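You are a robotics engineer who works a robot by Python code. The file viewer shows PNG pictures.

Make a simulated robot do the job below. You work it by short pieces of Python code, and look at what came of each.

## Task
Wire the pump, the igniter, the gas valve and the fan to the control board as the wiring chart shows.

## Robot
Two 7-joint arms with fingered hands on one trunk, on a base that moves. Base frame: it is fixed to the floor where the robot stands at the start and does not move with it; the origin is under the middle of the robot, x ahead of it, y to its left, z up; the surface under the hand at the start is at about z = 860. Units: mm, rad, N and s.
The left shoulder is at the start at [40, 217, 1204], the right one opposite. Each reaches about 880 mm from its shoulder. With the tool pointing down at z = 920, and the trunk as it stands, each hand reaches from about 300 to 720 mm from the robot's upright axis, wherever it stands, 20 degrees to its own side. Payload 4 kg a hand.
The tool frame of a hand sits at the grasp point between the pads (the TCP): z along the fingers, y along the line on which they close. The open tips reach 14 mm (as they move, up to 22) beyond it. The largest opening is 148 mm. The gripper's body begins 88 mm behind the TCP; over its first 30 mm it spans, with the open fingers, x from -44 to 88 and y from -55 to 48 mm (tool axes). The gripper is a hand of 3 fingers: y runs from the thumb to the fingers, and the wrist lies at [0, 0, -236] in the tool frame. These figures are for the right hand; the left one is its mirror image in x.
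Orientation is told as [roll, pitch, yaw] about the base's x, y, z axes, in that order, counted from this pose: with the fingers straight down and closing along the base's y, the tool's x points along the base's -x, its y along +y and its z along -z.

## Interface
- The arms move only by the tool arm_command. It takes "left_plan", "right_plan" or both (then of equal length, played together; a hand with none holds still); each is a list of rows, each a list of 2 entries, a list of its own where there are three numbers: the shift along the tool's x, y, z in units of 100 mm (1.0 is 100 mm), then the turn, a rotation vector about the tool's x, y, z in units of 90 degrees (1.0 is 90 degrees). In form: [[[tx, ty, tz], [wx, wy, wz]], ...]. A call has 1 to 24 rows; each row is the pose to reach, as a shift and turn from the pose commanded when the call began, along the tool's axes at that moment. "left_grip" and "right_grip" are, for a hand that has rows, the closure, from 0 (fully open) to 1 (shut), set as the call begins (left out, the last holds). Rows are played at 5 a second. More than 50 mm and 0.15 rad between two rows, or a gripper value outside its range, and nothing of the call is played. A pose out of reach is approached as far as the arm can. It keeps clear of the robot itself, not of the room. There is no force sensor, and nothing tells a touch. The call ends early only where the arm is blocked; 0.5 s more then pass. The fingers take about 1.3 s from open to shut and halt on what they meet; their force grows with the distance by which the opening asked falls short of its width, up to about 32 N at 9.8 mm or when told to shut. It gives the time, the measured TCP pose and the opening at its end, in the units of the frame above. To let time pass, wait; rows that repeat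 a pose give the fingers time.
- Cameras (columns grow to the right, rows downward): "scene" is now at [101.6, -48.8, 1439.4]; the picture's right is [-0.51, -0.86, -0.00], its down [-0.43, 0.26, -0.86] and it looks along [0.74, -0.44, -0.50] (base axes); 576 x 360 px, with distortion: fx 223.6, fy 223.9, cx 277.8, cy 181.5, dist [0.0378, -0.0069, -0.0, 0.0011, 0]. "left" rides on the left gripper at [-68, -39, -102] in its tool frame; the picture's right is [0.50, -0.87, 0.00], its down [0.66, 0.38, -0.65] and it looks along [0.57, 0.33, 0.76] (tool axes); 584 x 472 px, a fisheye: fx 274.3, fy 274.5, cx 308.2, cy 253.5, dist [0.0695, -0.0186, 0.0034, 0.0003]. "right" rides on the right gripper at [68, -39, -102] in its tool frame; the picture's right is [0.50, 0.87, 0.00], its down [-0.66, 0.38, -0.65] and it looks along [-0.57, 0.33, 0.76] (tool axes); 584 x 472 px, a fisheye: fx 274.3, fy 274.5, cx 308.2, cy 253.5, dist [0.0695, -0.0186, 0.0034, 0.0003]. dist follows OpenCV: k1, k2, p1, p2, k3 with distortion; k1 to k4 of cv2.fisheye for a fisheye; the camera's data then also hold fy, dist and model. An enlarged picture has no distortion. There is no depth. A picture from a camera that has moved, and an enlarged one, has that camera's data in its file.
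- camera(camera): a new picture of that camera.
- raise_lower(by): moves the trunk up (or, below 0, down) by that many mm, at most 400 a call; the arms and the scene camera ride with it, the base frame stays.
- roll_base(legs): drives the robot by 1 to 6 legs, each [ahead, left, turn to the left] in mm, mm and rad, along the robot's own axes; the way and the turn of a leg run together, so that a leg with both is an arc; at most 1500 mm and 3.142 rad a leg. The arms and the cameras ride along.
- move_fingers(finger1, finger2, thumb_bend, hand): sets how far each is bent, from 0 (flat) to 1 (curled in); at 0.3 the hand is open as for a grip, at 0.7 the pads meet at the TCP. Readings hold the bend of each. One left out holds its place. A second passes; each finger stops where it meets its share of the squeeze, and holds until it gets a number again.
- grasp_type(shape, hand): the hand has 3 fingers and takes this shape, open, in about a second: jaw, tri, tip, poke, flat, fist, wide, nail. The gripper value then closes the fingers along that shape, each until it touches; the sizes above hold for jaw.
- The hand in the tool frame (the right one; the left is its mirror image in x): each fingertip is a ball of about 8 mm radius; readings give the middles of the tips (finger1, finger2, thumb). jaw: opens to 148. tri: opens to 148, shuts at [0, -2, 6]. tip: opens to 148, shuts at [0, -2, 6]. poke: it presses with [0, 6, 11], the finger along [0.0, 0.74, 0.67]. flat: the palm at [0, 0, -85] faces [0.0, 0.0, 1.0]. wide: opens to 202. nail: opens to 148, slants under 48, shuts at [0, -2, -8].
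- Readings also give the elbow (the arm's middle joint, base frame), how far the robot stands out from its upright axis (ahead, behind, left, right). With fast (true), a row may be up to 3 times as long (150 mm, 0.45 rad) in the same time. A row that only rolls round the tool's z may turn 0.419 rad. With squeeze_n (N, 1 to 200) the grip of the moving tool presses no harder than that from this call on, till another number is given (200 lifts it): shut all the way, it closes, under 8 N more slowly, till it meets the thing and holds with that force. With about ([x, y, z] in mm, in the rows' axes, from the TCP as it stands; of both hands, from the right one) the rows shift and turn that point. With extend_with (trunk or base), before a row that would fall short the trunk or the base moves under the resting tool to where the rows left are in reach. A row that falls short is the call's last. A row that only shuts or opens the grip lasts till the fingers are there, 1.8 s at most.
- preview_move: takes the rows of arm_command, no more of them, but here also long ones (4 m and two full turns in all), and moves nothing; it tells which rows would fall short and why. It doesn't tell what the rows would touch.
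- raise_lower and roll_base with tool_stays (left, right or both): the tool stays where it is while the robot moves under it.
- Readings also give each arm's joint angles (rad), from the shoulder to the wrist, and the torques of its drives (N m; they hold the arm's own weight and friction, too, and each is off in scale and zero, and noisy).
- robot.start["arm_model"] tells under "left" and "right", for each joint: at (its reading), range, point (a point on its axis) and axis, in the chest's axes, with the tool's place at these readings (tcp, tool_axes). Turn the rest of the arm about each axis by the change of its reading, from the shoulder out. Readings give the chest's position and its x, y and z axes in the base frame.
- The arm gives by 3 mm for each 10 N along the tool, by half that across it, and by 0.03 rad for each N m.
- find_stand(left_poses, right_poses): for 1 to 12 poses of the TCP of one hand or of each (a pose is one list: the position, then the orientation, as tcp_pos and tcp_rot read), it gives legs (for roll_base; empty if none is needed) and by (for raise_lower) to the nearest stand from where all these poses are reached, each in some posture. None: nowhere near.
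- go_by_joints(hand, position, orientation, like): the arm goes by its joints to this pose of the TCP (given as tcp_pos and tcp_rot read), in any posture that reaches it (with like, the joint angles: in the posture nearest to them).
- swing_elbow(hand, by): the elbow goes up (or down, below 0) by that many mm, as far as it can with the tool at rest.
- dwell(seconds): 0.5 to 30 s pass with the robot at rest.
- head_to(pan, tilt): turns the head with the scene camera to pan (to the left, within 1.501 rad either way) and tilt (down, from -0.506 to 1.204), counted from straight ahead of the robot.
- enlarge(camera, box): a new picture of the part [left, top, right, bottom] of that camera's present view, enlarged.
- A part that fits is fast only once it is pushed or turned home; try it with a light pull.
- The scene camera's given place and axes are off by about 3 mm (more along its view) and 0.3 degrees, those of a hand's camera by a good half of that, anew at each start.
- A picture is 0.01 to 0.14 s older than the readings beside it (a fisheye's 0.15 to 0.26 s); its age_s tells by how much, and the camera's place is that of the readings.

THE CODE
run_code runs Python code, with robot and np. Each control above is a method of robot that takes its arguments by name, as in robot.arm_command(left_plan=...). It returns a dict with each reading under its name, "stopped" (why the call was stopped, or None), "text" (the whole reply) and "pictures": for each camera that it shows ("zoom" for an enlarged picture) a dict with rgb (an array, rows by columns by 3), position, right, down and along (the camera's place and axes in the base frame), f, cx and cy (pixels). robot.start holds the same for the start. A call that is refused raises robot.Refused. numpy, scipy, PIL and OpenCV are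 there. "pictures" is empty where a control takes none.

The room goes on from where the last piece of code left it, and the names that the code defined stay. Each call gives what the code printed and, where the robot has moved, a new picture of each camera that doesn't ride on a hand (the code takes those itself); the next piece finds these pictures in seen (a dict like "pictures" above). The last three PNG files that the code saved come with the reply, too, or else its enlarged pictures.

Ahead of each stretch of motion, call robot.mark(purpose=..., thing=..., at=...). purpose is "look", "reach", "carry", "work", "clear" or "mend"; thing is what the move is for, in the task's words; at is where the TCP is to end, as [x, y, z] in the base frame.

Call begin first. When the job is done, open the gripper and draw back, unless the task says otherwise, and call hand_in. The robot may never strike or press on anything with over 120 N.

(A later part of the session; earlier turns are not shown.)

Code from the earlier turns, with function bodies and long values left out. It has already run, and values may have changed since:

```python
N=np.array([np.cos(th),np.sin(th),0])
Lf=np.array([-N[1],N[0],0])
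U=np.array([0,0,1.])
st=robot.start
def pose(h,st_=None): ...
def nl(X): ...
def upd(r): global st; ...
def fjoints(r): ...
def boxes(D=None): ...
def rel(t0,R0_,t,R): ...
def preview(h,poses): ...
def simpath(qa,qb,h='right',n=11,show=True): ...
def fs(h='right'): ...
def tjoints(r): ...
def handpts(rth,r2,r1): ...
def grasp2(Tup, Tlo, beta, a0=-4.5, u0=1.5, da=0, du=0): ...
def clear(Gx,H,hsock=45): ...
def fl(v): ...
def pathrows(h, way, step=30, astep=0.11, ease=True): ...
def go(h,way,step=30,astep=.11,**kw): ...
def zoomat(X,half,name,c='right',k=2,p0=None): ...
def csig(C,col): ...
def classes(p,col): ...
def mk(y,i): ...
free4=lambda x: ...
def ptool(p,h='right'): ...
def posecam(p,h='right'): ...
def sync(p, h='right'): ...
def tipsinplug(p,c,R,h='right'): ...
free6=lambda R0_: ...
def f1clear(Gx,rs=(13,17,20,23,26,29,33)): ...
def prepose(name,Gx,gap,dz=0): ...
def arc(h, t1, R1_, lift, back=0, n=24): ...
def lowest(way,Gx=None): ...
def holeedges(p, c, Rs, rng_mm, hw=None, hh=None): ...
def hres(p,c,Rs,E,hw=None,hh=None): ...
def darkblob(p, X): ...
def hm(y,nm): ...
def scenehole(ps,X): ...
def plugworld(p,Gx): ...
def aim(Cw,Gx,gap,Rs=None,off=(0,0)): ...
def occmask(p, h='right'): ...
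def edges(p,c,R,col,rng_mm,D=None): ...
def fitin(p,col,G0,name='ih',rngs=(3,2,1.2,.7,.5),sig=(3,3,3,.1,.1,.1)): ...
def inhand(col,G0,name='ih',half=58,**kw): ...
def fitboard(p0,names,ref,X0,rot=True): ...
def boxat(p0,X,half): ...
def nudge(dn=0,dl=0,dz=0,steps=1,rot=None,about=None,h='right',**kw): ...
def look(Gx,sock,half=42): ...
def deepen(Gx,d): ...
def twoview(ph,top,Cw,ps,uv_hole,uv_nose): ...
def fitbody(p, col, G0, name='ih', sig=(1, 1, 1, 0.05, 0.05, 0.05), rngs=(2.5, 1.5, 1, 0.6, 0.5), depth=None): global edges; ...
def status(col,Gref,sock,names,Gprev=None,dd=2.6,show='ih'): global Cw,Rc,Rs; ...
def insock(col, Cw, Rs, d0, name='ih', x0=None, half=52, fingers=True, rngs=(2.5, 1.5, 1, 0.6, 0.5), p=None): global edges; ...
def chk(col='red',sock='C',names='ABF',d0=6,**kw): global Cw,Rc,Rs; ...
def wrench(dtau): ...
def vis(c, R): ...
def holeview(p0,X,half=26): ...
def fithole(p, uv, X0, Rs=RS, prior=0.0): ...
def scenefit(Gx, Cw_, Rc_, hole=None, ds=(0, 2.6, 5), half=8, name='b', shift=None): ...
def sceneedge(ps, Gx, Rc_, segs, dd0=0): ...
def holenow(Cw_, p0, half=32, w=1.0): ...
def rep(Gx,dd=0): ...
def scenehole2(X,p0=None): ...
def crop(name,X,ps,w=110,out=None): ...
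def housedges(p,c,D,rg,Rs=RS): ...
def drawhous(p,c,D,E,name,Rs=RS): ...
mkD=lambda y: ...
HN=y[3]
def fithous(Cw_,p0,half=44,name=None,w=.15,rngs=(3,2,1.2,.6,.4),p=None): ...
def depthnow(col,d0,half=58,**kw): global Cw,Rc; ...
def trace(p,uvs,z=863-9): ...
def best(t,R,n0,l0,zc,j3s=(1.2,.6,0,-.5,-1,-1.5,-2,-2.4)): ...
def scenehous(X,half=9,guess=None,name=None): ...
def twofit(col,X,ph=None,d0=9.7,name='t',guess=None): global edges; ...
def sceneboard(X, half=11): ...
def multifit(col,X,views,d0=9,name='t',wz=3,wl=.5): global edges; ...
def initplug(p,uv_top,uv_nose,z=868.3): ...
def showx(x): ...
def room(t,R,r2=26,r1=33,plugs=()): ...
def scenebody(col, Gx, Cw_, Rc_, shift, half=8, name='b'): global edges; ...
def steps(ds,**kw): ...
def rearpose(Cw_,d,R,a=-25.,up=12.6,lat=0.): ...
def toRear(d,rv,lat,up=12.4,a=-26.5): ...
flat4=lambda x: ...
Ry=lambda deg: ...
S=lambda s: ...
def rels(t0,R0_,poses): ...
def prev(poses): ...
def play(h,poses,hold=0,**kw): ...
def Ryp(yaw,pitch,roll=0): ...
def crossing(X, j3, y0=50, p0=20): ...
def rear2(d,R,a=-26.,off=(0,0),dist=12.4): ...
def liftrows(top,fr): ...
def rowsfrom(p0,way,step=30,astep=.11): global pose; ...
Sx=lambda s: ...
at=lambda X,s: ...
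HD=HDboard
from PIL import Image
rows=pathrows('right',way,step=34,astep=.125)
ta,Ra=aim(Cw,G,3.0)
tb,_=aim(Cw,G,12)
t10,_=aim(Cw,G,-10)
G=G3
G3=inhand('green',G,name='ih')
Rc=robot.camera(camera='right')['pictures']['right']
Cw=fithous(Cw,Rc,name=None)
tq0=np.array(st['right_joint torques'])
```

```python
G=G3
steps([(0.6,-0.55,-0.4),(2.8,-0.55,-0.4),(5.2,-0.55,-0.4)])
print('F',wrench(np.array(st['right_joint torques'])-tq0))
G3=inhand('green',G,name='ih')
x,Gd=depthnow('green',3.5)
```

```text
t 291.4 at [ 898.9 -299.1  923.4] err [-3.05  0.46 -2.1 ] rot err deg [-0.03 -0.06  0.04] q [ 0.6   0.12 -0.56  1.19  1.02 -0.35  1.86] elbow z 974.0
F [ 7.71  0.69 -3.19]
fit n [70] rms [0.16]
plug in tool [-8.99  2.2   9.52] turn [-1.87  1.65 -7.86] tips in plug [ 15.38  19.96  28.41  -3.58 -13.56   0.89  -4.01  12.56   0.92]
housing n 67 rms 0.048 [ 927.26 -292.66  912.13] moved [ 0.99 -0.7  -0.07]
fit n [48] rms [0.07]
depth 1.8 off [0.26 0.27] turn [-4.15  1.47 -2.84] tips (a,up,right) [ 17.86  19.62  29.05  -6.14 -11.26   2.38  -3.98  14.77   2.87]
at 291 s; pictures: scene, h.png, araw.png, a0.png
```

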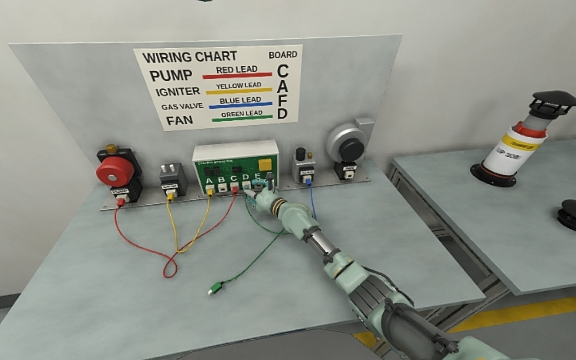

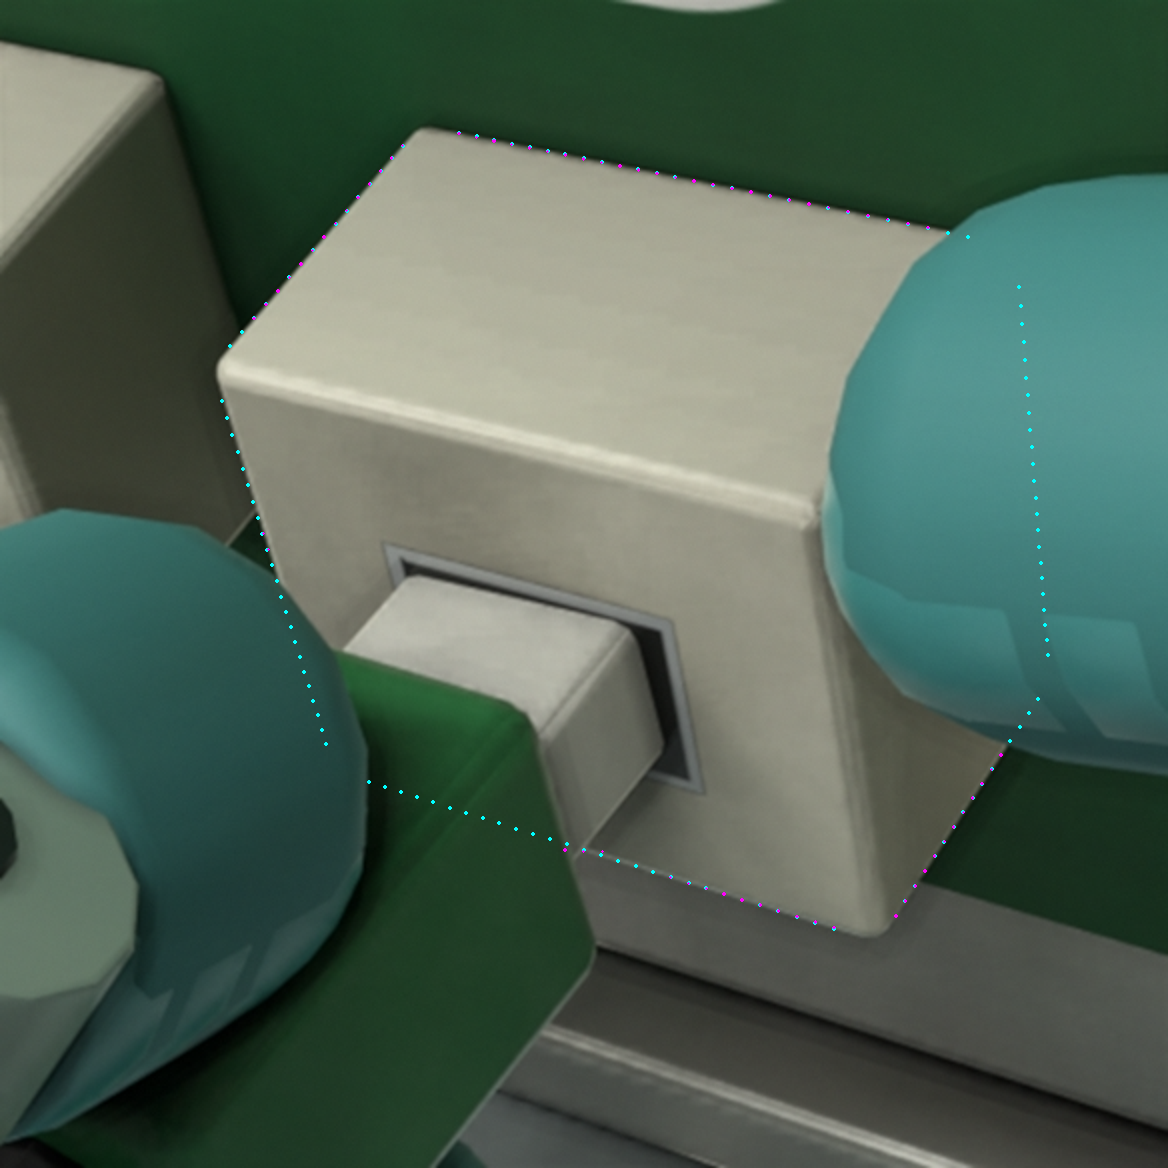

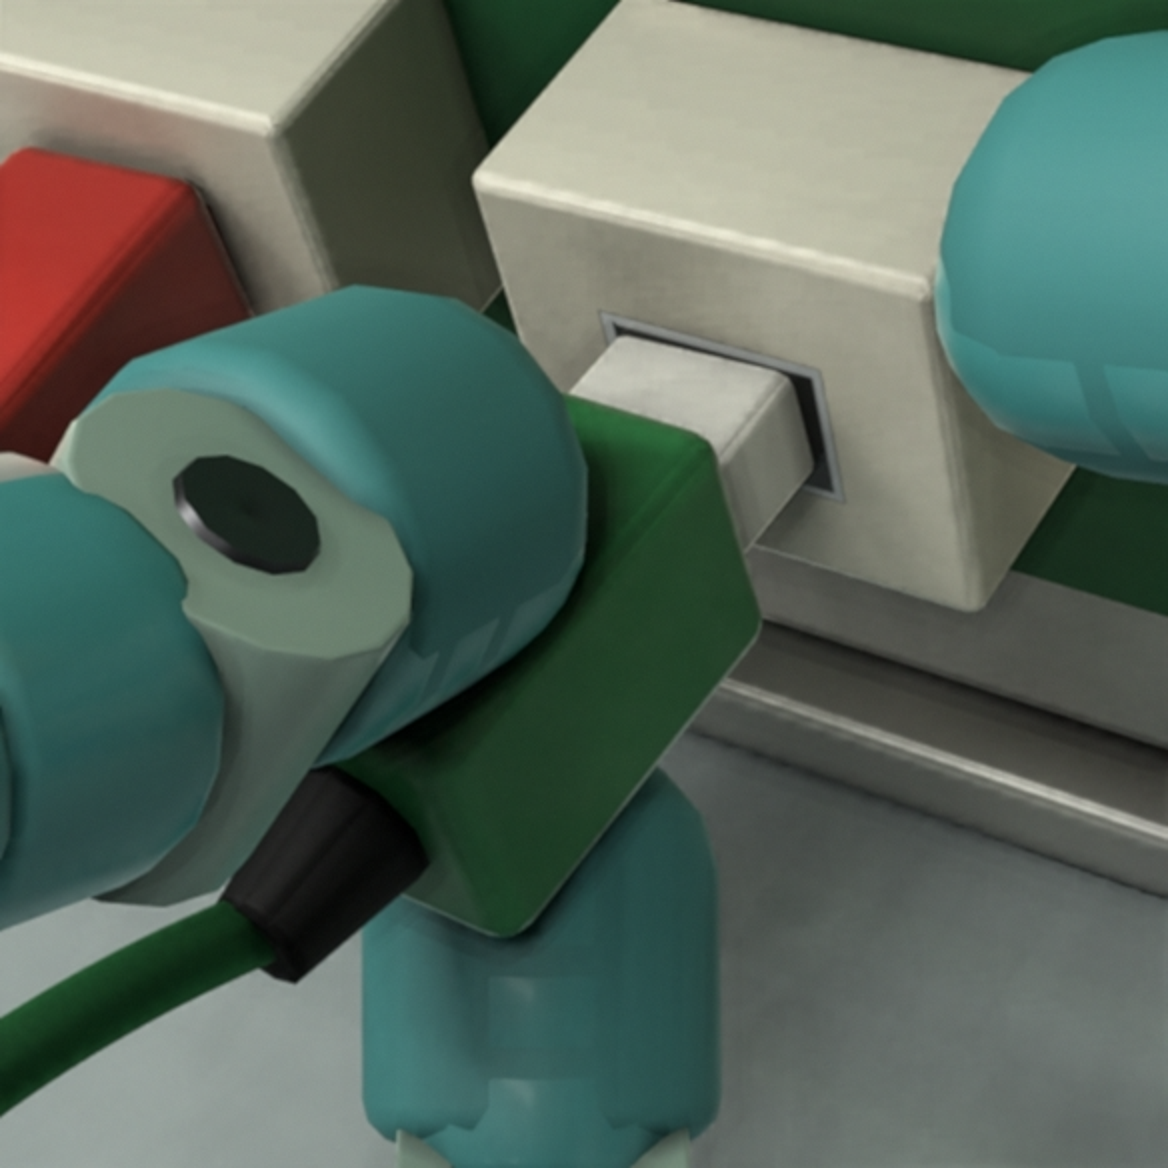

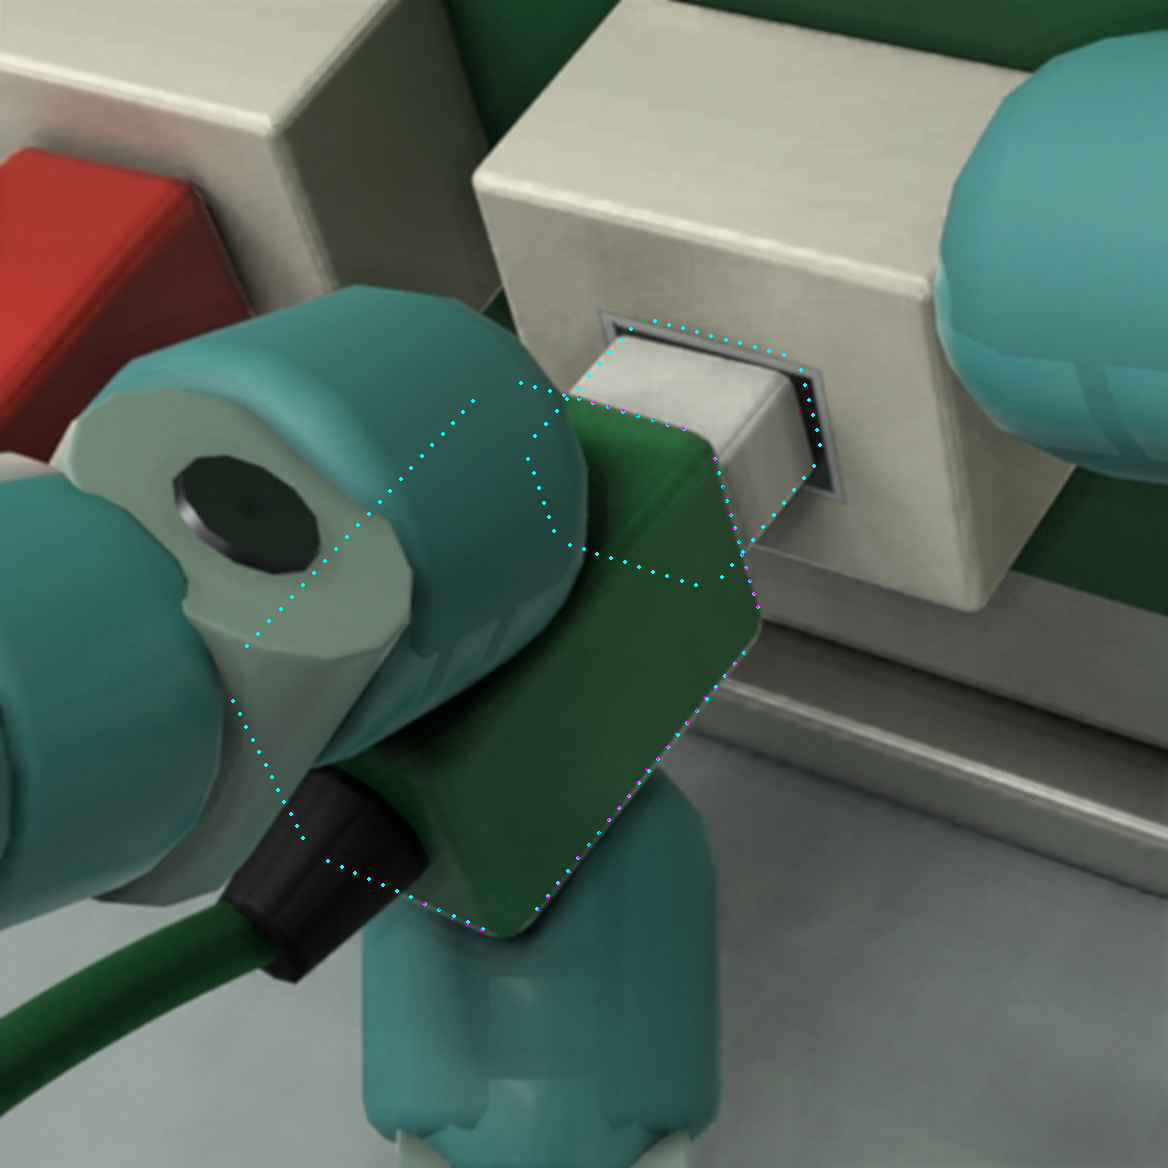

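```python
t,R=posecam(Rc)
print('tips rel hole',[nl(t+R@np.array(x)-Cw) for x in st['right_fingertips']],st['right_bend'])
for adv in (0,3,6,8.2):
  for r1 in (27,30,32.5,36):
    print(adv,r1,end=' ');room(t+N*adv,R,r2=23,r1=r1,plugs=(-380,))
print(fjoints(32.3))
```

```text
tips rel hole [array([ -3.86, -27.12,  22.02]), array([-27.38,  -1.55, -10.14]), array([-24.53,  -0.29,  15.8 ])] [0.58, 0.62, 0.69]
0 27 {'bench': (14.2, 'f2'), 'face': (11.2, 'f1'), 'housings': (1.1, 'f1'), 'plug-380': (18.0, 'f1')}
0 30 {'bench': (14.2, 'f2'), 'face': (9.4, 'f1'), 'housings': (0.2, 'f1'), 'plug-380': (17.9, 'f1')}
0 32.5 {'bench': (14.2, 'f2'), 'face': (7.9, 'f1'), 'housings': (0.2, 'f1'), 'plug-380': (17.9, 'f1')}
0 36 {'bench': (14.2, 'f2'), 'face': (5.9, 'f1'), 'housings': (1.0, 'f1'), 'plug-380': (18.0, 'f1')}
3 27 {'bench': (14.2, 'f2'), 'face': (8.2, 'f1'), 'housings': (-0.2, 'f1'), 'plug-380': (16.2, 'body60')}
3 30 {'bench': (14.2, 'f2'), 'face': (6.4, 'f1'), 'housings': (-0.5, 'f1'), 'plug-380': (16.2, 'body60')}
3 32.5 {'bench': (14.2, 'f2'), 'face': (4.9, 'f1'), 'housings': (-0.0, 'f1'), 'plug-380': (16.2, 'body60')}
3 36 {'bench': (14.2, 'f2'), 'face': (2.9, 'f1'), 'housings': (1.0, 'f1'), 'plug-380': (16.2, 'body60')}
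6 27 {'bench': (14.2, 'f2'), 'face': (5.2, 'f1'), 'housings': (-0.5, 'f1'), 'plug-380': (14.5, 'body60')}
6 30 {'bench': (14.2, 'f2'), 'face': (3.4, 'f1'), 'housings': (-0.5, 'f1'), 'plug-380': (14.5, 'body60')}
6 32.5 {'bench': (14.2, 'f2'), 'face': (1.9, 'f1'), 'housings': (-0.0, 'f1'), 'plug-380': (14.5, 'body60')}
6 36 {'bench': (14.2, 'f2'), 'face': (-0.1, 'f1'), 'housings': (1.0, 'f1'), 'plug-380': (14.5, 'body60')}
8.2 27 {'bench': (14.2, 'f2'), 'face': (3.0, 'f1'), 'housings': (-0.5, 'f1'), 'plug-380': (13.5, 'body60')}
8.2 30 {'bench': (14.2, 'f2'), 'face': (1.2, 'f1'), 'housings': (-0.5, 'f1'), 'plug-380': (13.5, 'body60')}
8.2 32.5 {'bench': (14.2, 'f2'), 'face': (-0.3, 'f1'), 'housings': (-0.0, 'f1'), 'plug-380': (13.5, 'body60')}
8.2 36 {'bench': (14.2, 'f2'), 'face': (-2.3, 'f1'), 'housings': (1.0, 'f1'), 'plug-380': (13.5, 'body60')}
[(35, -97), (np.float64(53.49090909090909), np.float64(-45.803030303030305)), (np.float64(44.81010101010101), np.float64(-14.934343434343434)), (32.3, 6)]
at 291 s; pictures: none, as the robot has not moved
```

```python
p=zoomat(Cw-Lf*28+U*14,60,'v','right',p0=Rc)
ps=zoomat(Cw-Lf*20+U*10,12,'s','scene')
Image.open('ihraw.png').save('ih2.png')
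```

```text
at 291 s; pictures: v.png, s.png, ih2.png
```

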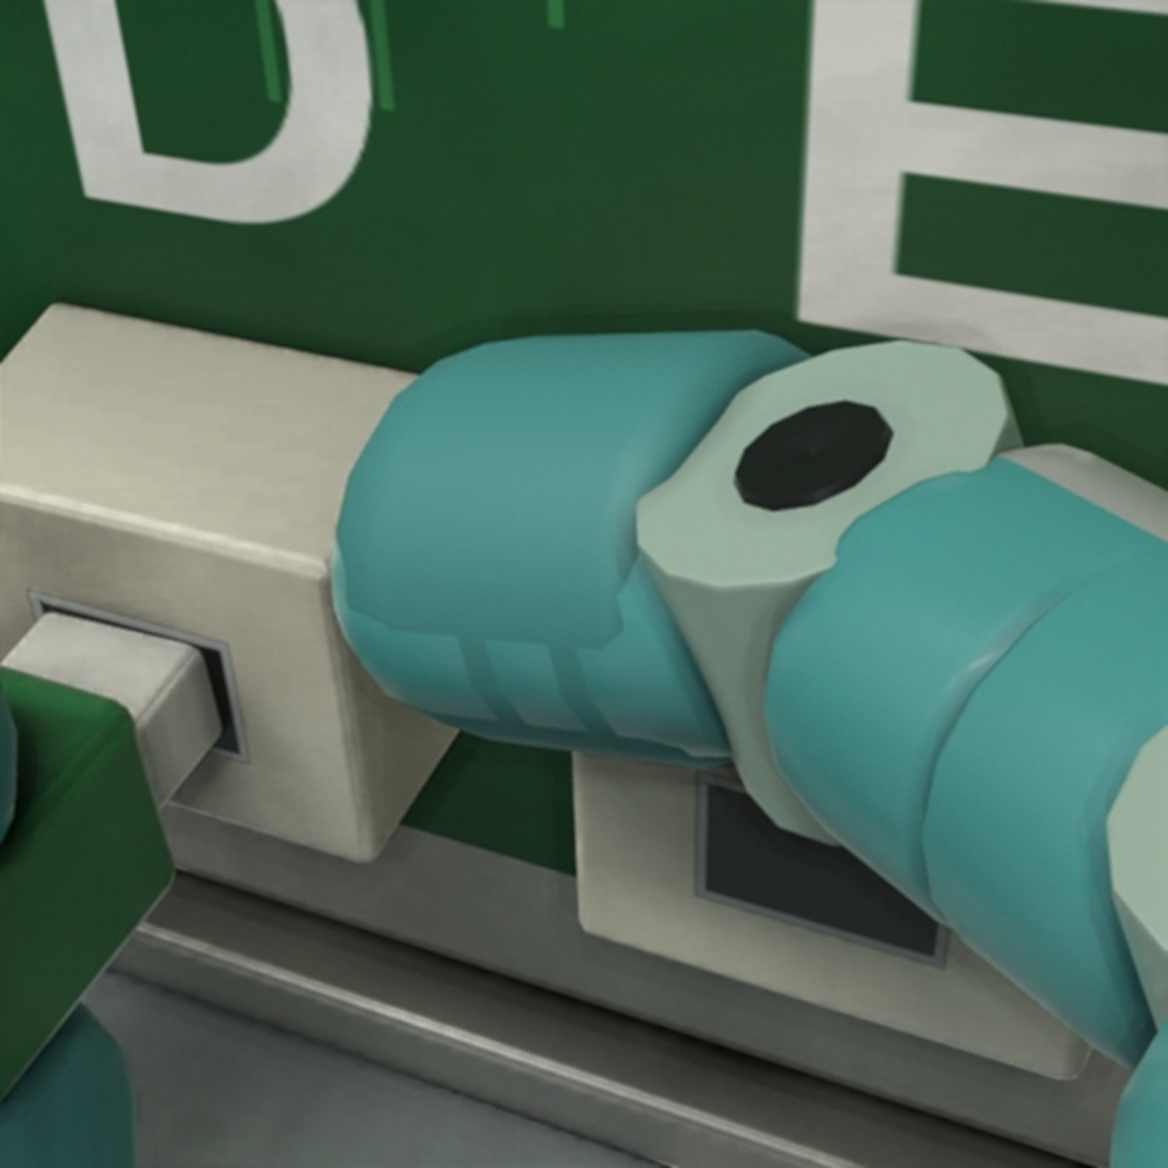

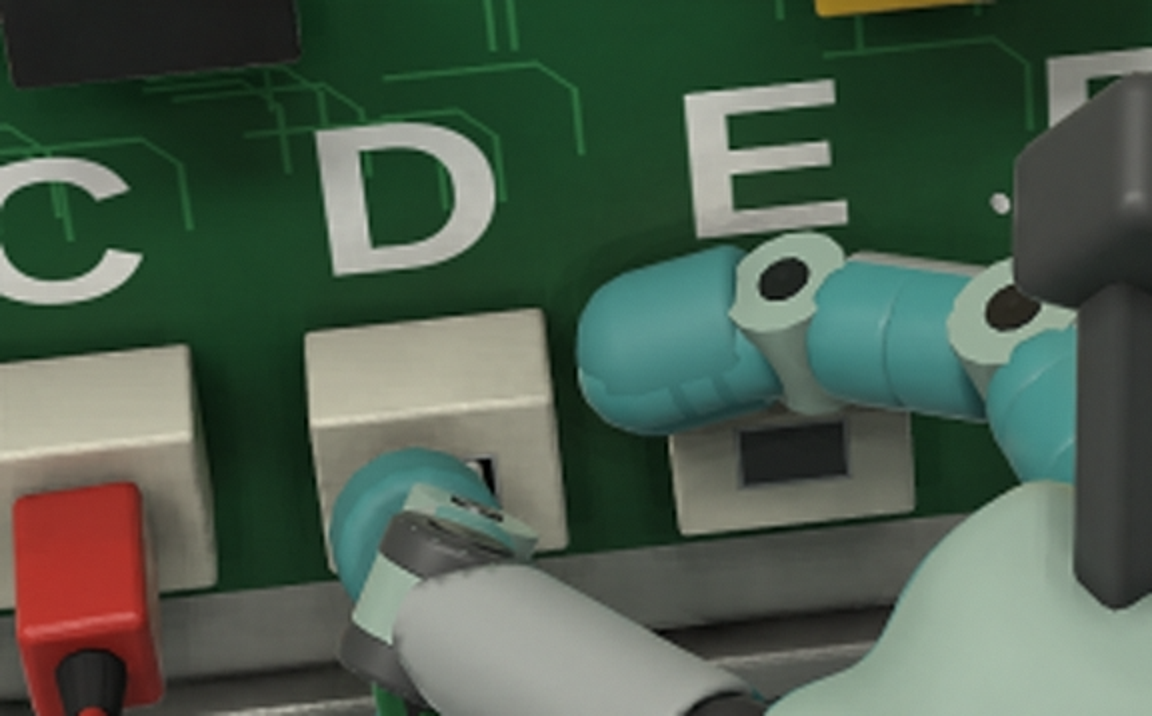

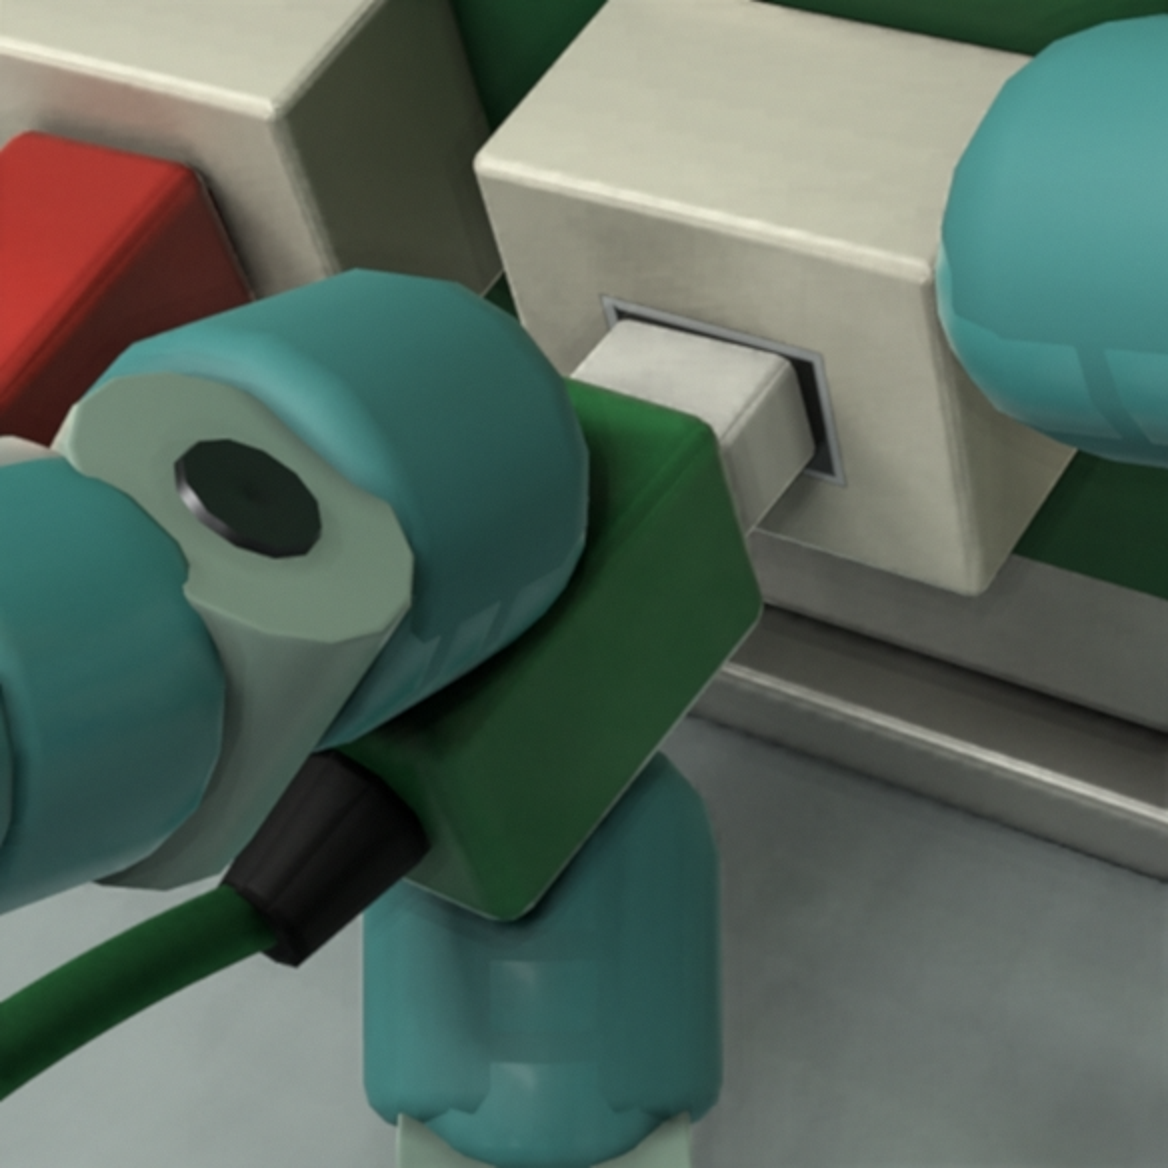

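```python
print(st['right_fingertips'],HD,HN)
upd(robot.move_fingers(hand='right',finger2=0.82,thumb_bend=0.73,finger1=0.555))
print(st['right_bend'],st['right_fingertips'],'F',wrench(np.array(st['right_joint torques'])-tq0))
steps([(2.5,-0.7,-0.2),(5,-1.0,-0.3),(7,-1.0,-0.3)])
print(st['right_bend'],st['right_fingertips'],'F',wrench(np.array(st['right_joint torques'])-tq0))
x,Gd=depthnow('green',4)
```

```text
[[27.0, 13.6, 5.4], [-20.2, 10.2, 6.7], [-0.6, -7.0, 5.1]] {'Lb': np.float64(18.023773731456885), 'Wb': np.float64(30.046798571196287), 'Hb': np.float64(25.719371364961553), 'Ln': 10.05, 'Wn': 7.7, 'Hn': 11.4, 'rb': 1.0, 'rn': 0.7} 0.42119116406083773
[0.55, 0.6, 0.72] [[31.8, 17.0, 6.5], [-19.4, 13.7, 8.7], [0.6, -2.8, 3.8]] F [ 8.84  0.19 -1.72]
t 293.4 at [ 903.66 -299.96  924.6 ] err [-3.04  0.6   1.2 ] rot err deg [-0.05 -0.03  0.23] q [ 0.62  0.13 -0.59  1.16  1.06 -0.34  1.84] elbow z 978.6
[0.55, 0.6, 0.72] [[30.7, 15.6, 5.2], [-20.2, 13.9, 9.6], [0.6, -2.8, 3.8]] F [14.55 -0.62 -3.1 ]
housing n 74 rms 0.056 [ 927.5  -293.17  913.28] moved [ 0.24 -0.5   1.14]
fit n [42] rms [0.07]
depth 4.6 off [-0.55 -0.01] turn [-1.84 -5.69  1.53] tips (a,up,right) [ 20.59  22.01  30.4   -4.75 -11.13   0.85  -1.75  15.85   3.77]
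at 293 s; pictures: scene, h.png, araw.png, a0.png
```

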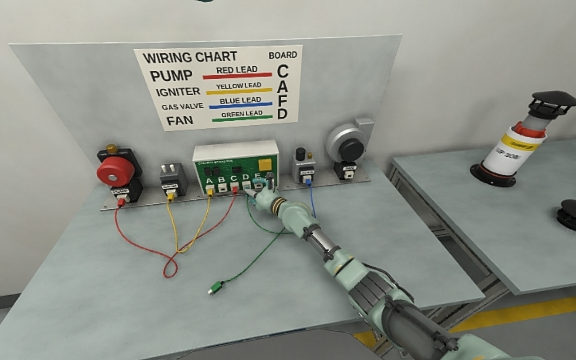

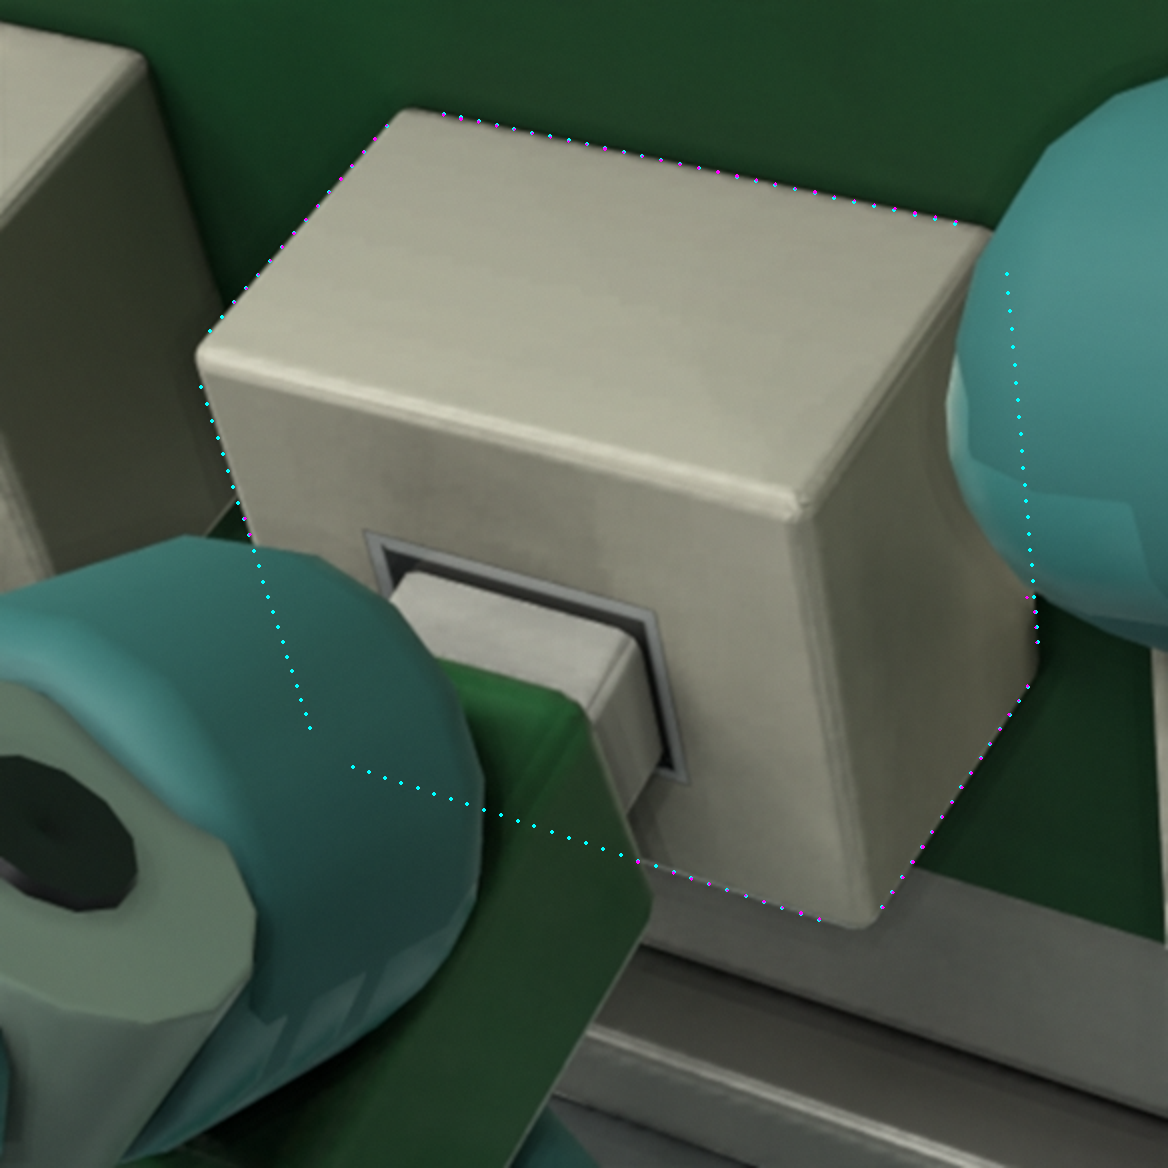

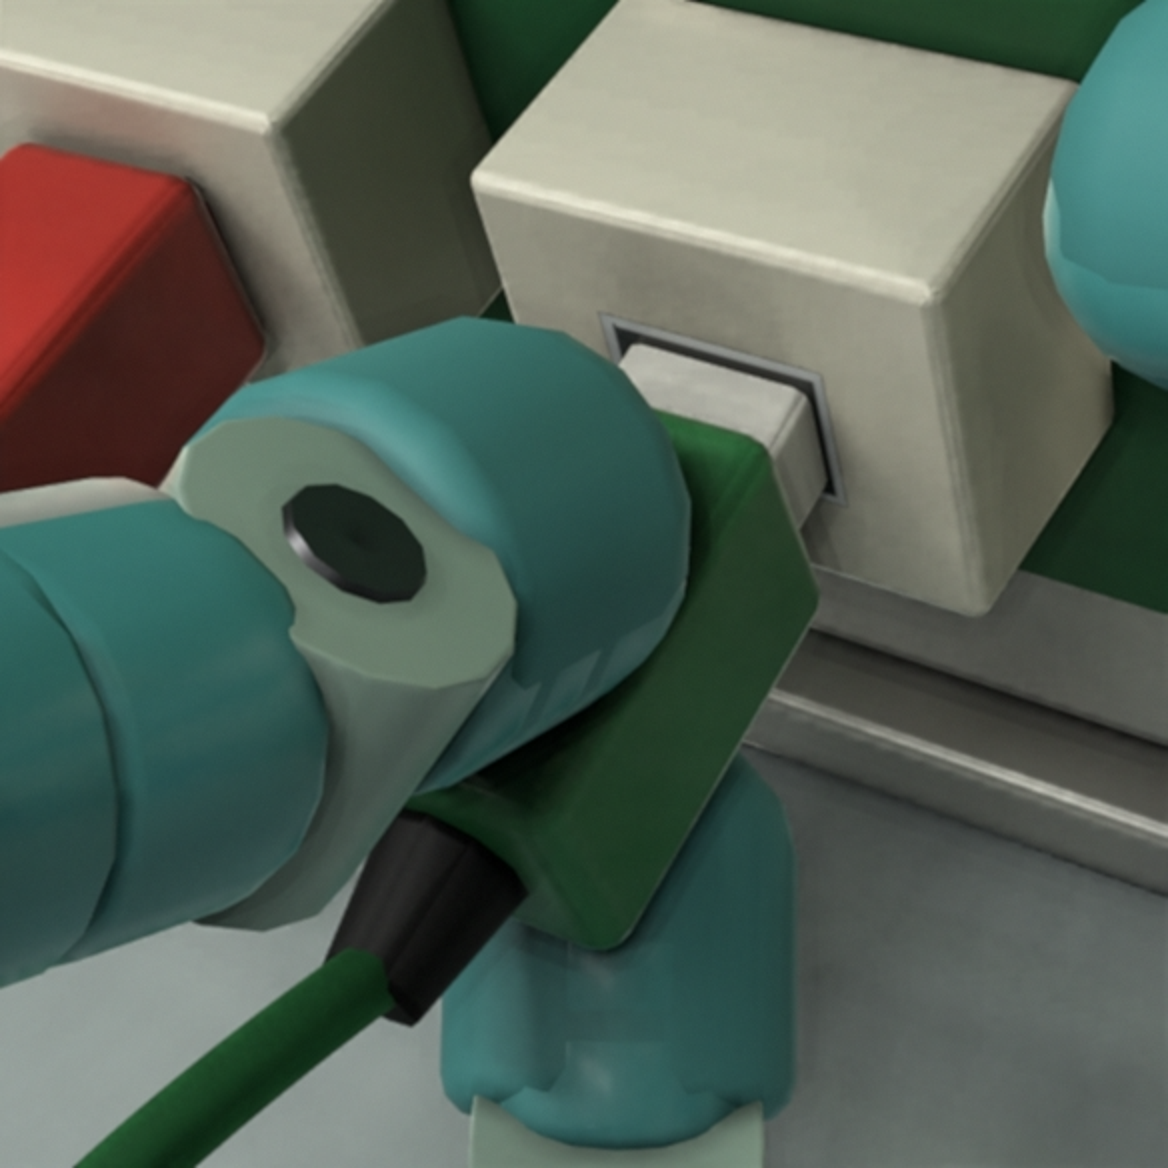

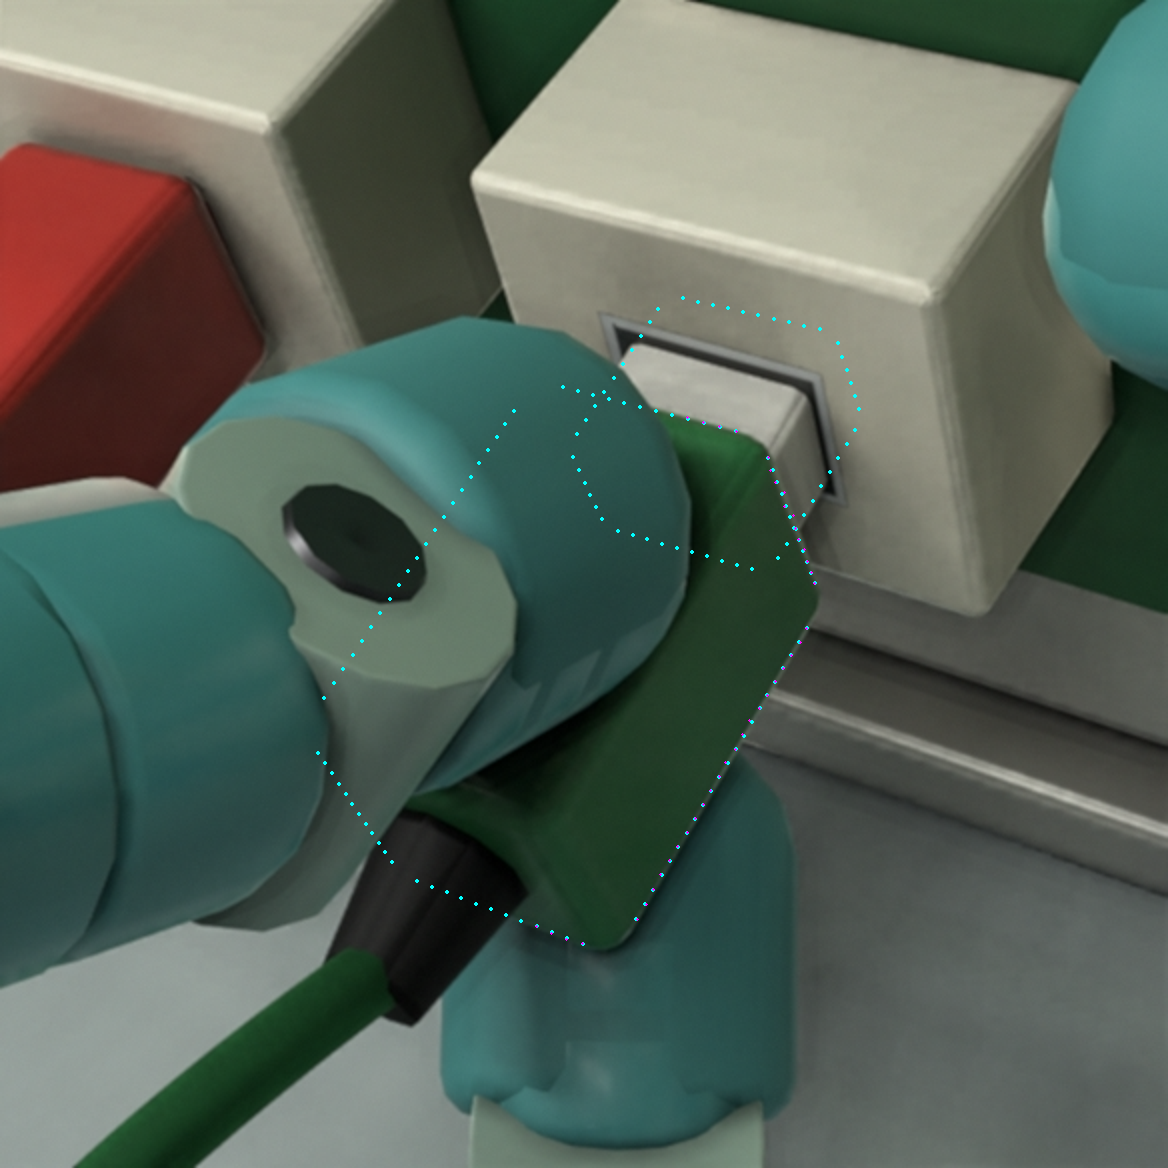

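```python
steps([(0.8,0.6,1.7),(3,0.8,2.2),(5.2,0.8,2.2)])
print(st['right_bend'],st['right_fingertips'],'F',wrench(np.array(st['right_joint torques'])-tq0))
x,Gd=depthnow('green',7)
```

```text
t 294.5 at [ 912.17 -303.31  925.9 ] err [ 3.31 -4.15 -0.9 ] rot err deg [-0.   0.  -0.4] q [ 0.65  0.13 -0.61  1.12  1.1  -0.31  1.81] elbow z 985.7
[0.57, 0.61, 0.72] [[30.5, 15.4, 4.7], [-20.0, 10.1, 9.2], [0.5, -5.9, 4.2]] F [ 8.24  2.72 -0.89]
housing n 80 rms 0.058 [ 927.61 -293.21  910.6 ] moved [ 0.11 -0.05 -2.68]
fit n [36] rms [0.06]
depth 6.5 off [-0.48 -0.01] turn [ 0.26 -4.15  4.12] tips (a,up,right) [24.55 24.9  32.3   1.03 -7.26  0.51  3.87 18.99  2.45]
at 295 s; pictures: scene, h.png, araw.png, a0.png
```

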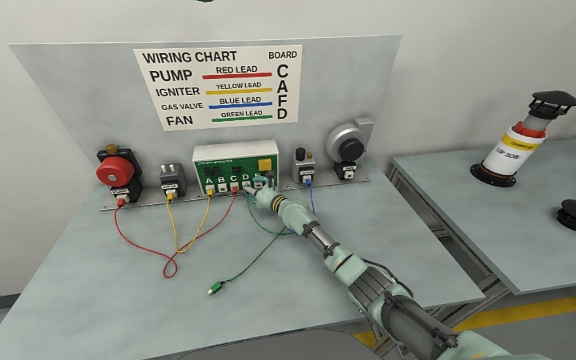

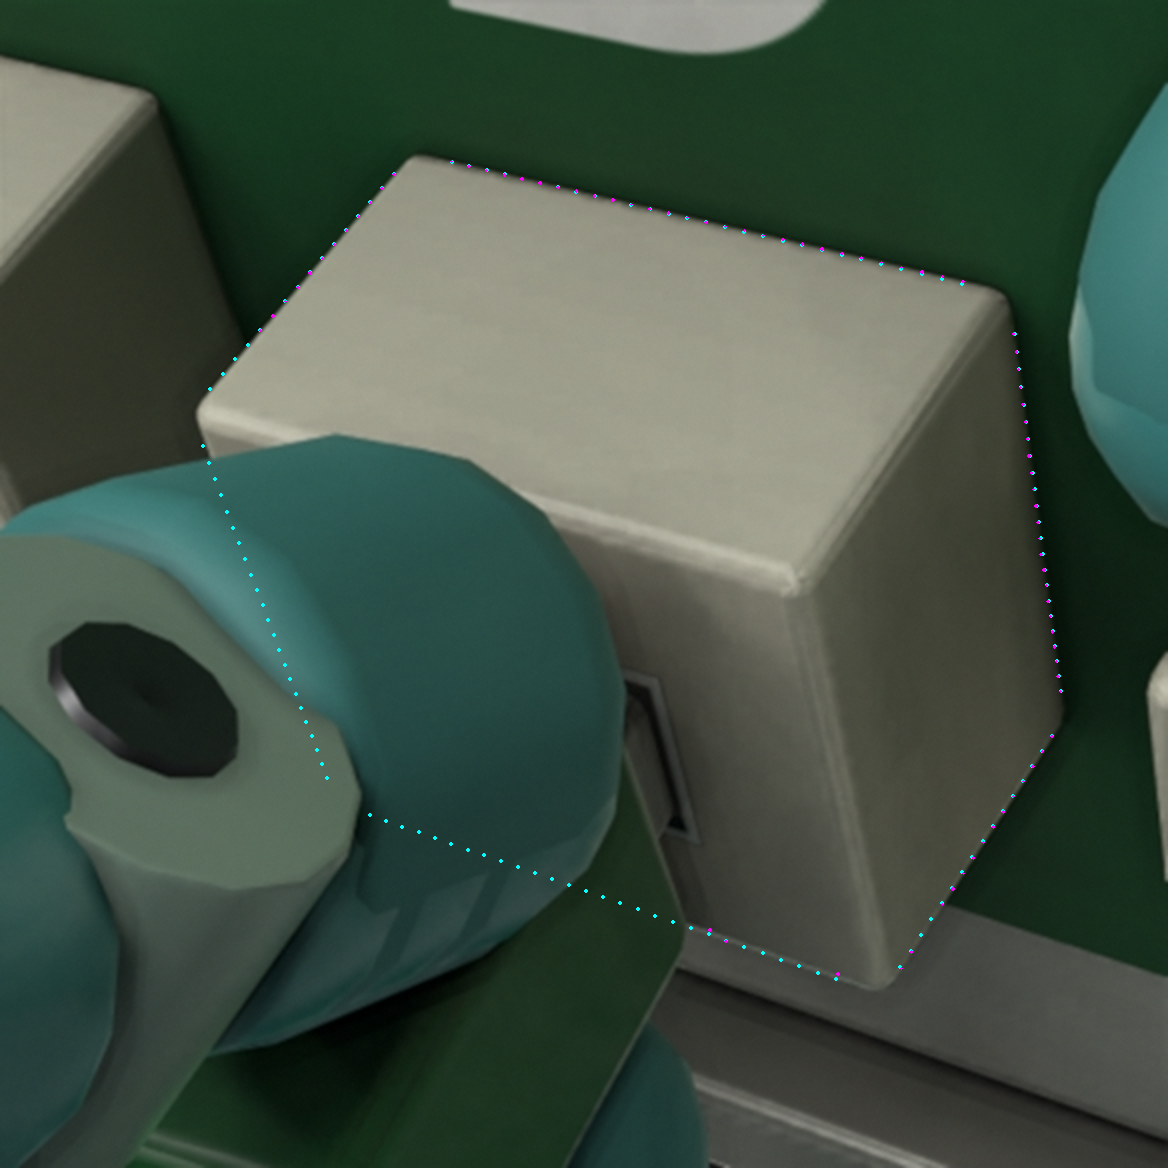

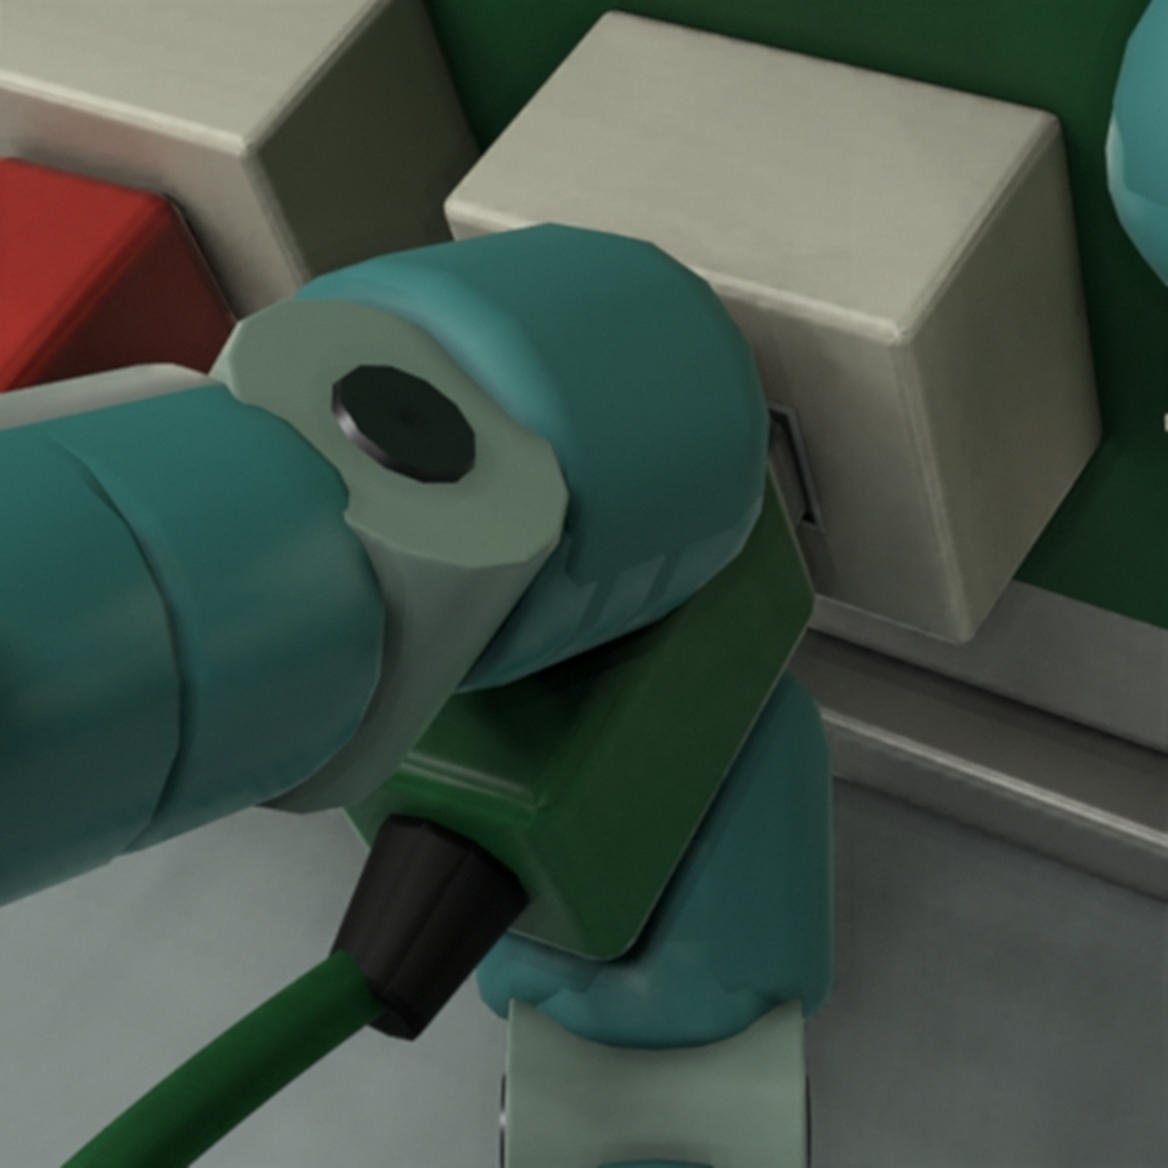

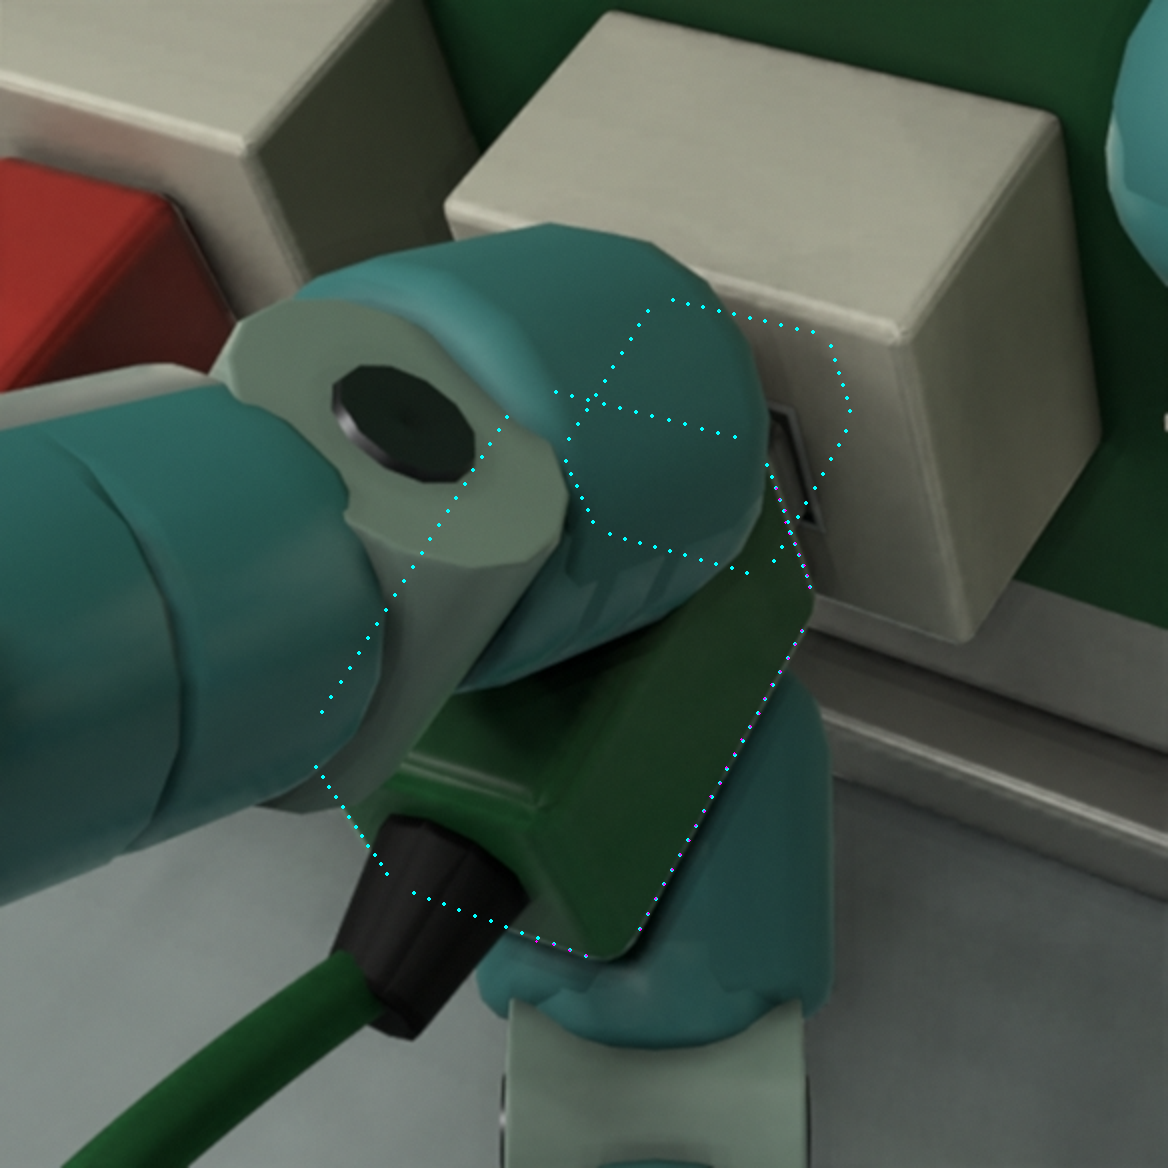

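```python
print('pic pose',nl(posecam(Rc)[0]),'st',nl(pose('right')[0]))
upd(robot.move_fingers(hand='right',finger2=0.565,thumb_bend=0.705))
x,Gd=depthnow('green',6.5)
print('pic pose',nl(posecam(Rc)[0]),'st',nl(pose('right')[0]),st['right_fingertips'])
t,R=posecam(Rc);t1=rear2(x[0],R,a=-25,dist=11);print('move',nl(t1-t))
print('tips now',[nl(t+R@np.array(x_)-Cw) for x_ in st['right_fingertips']])
print('tips then',[nl(t1+R@np.array(x_)-Cw) for x_ in st['right_fingertips']])
```

```text
pic pose [ 912.46 -303.25  925.09] st [ 912.17 -303.31  925.9 ]
housing n 90 rms 0.060 [ 926.08 -292.31  911.46] moved [-1.53  0.9   0.86]
fit n [42] rms [0.07]
depth 6.3 off [-0.36  0.03] turn [-2.15 -0.76  4.69] tips (a,up,right) [ 23.64  22.34  35.     0.29 -18.98  -0.78   3.02  17.73  -0.02]
pic pose [ 911.2  -302.62  924.28] st [ 911.53 -301.52  924.2 ] [[31.4, 16.4, 4.7], [-27.8, 15.1, 9.9], [-0.5, -9.2, 5.5]]
move [-29.76   4.28  -4.42]
tips now [array([  9.72, -33.8 ,  23.77]), array([-15.86,  -1.6 , -19.15]), array([-13.62,  -0.78,  17.58])]
tips then [array([-20.04, -29.52,  19.35]), array([-45.62,   2.68, -23.57]), array([-43.38,   3.5 ,  13.16])]
at 296 s; pictures: scene, h.png, araw.png, a0.png
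```

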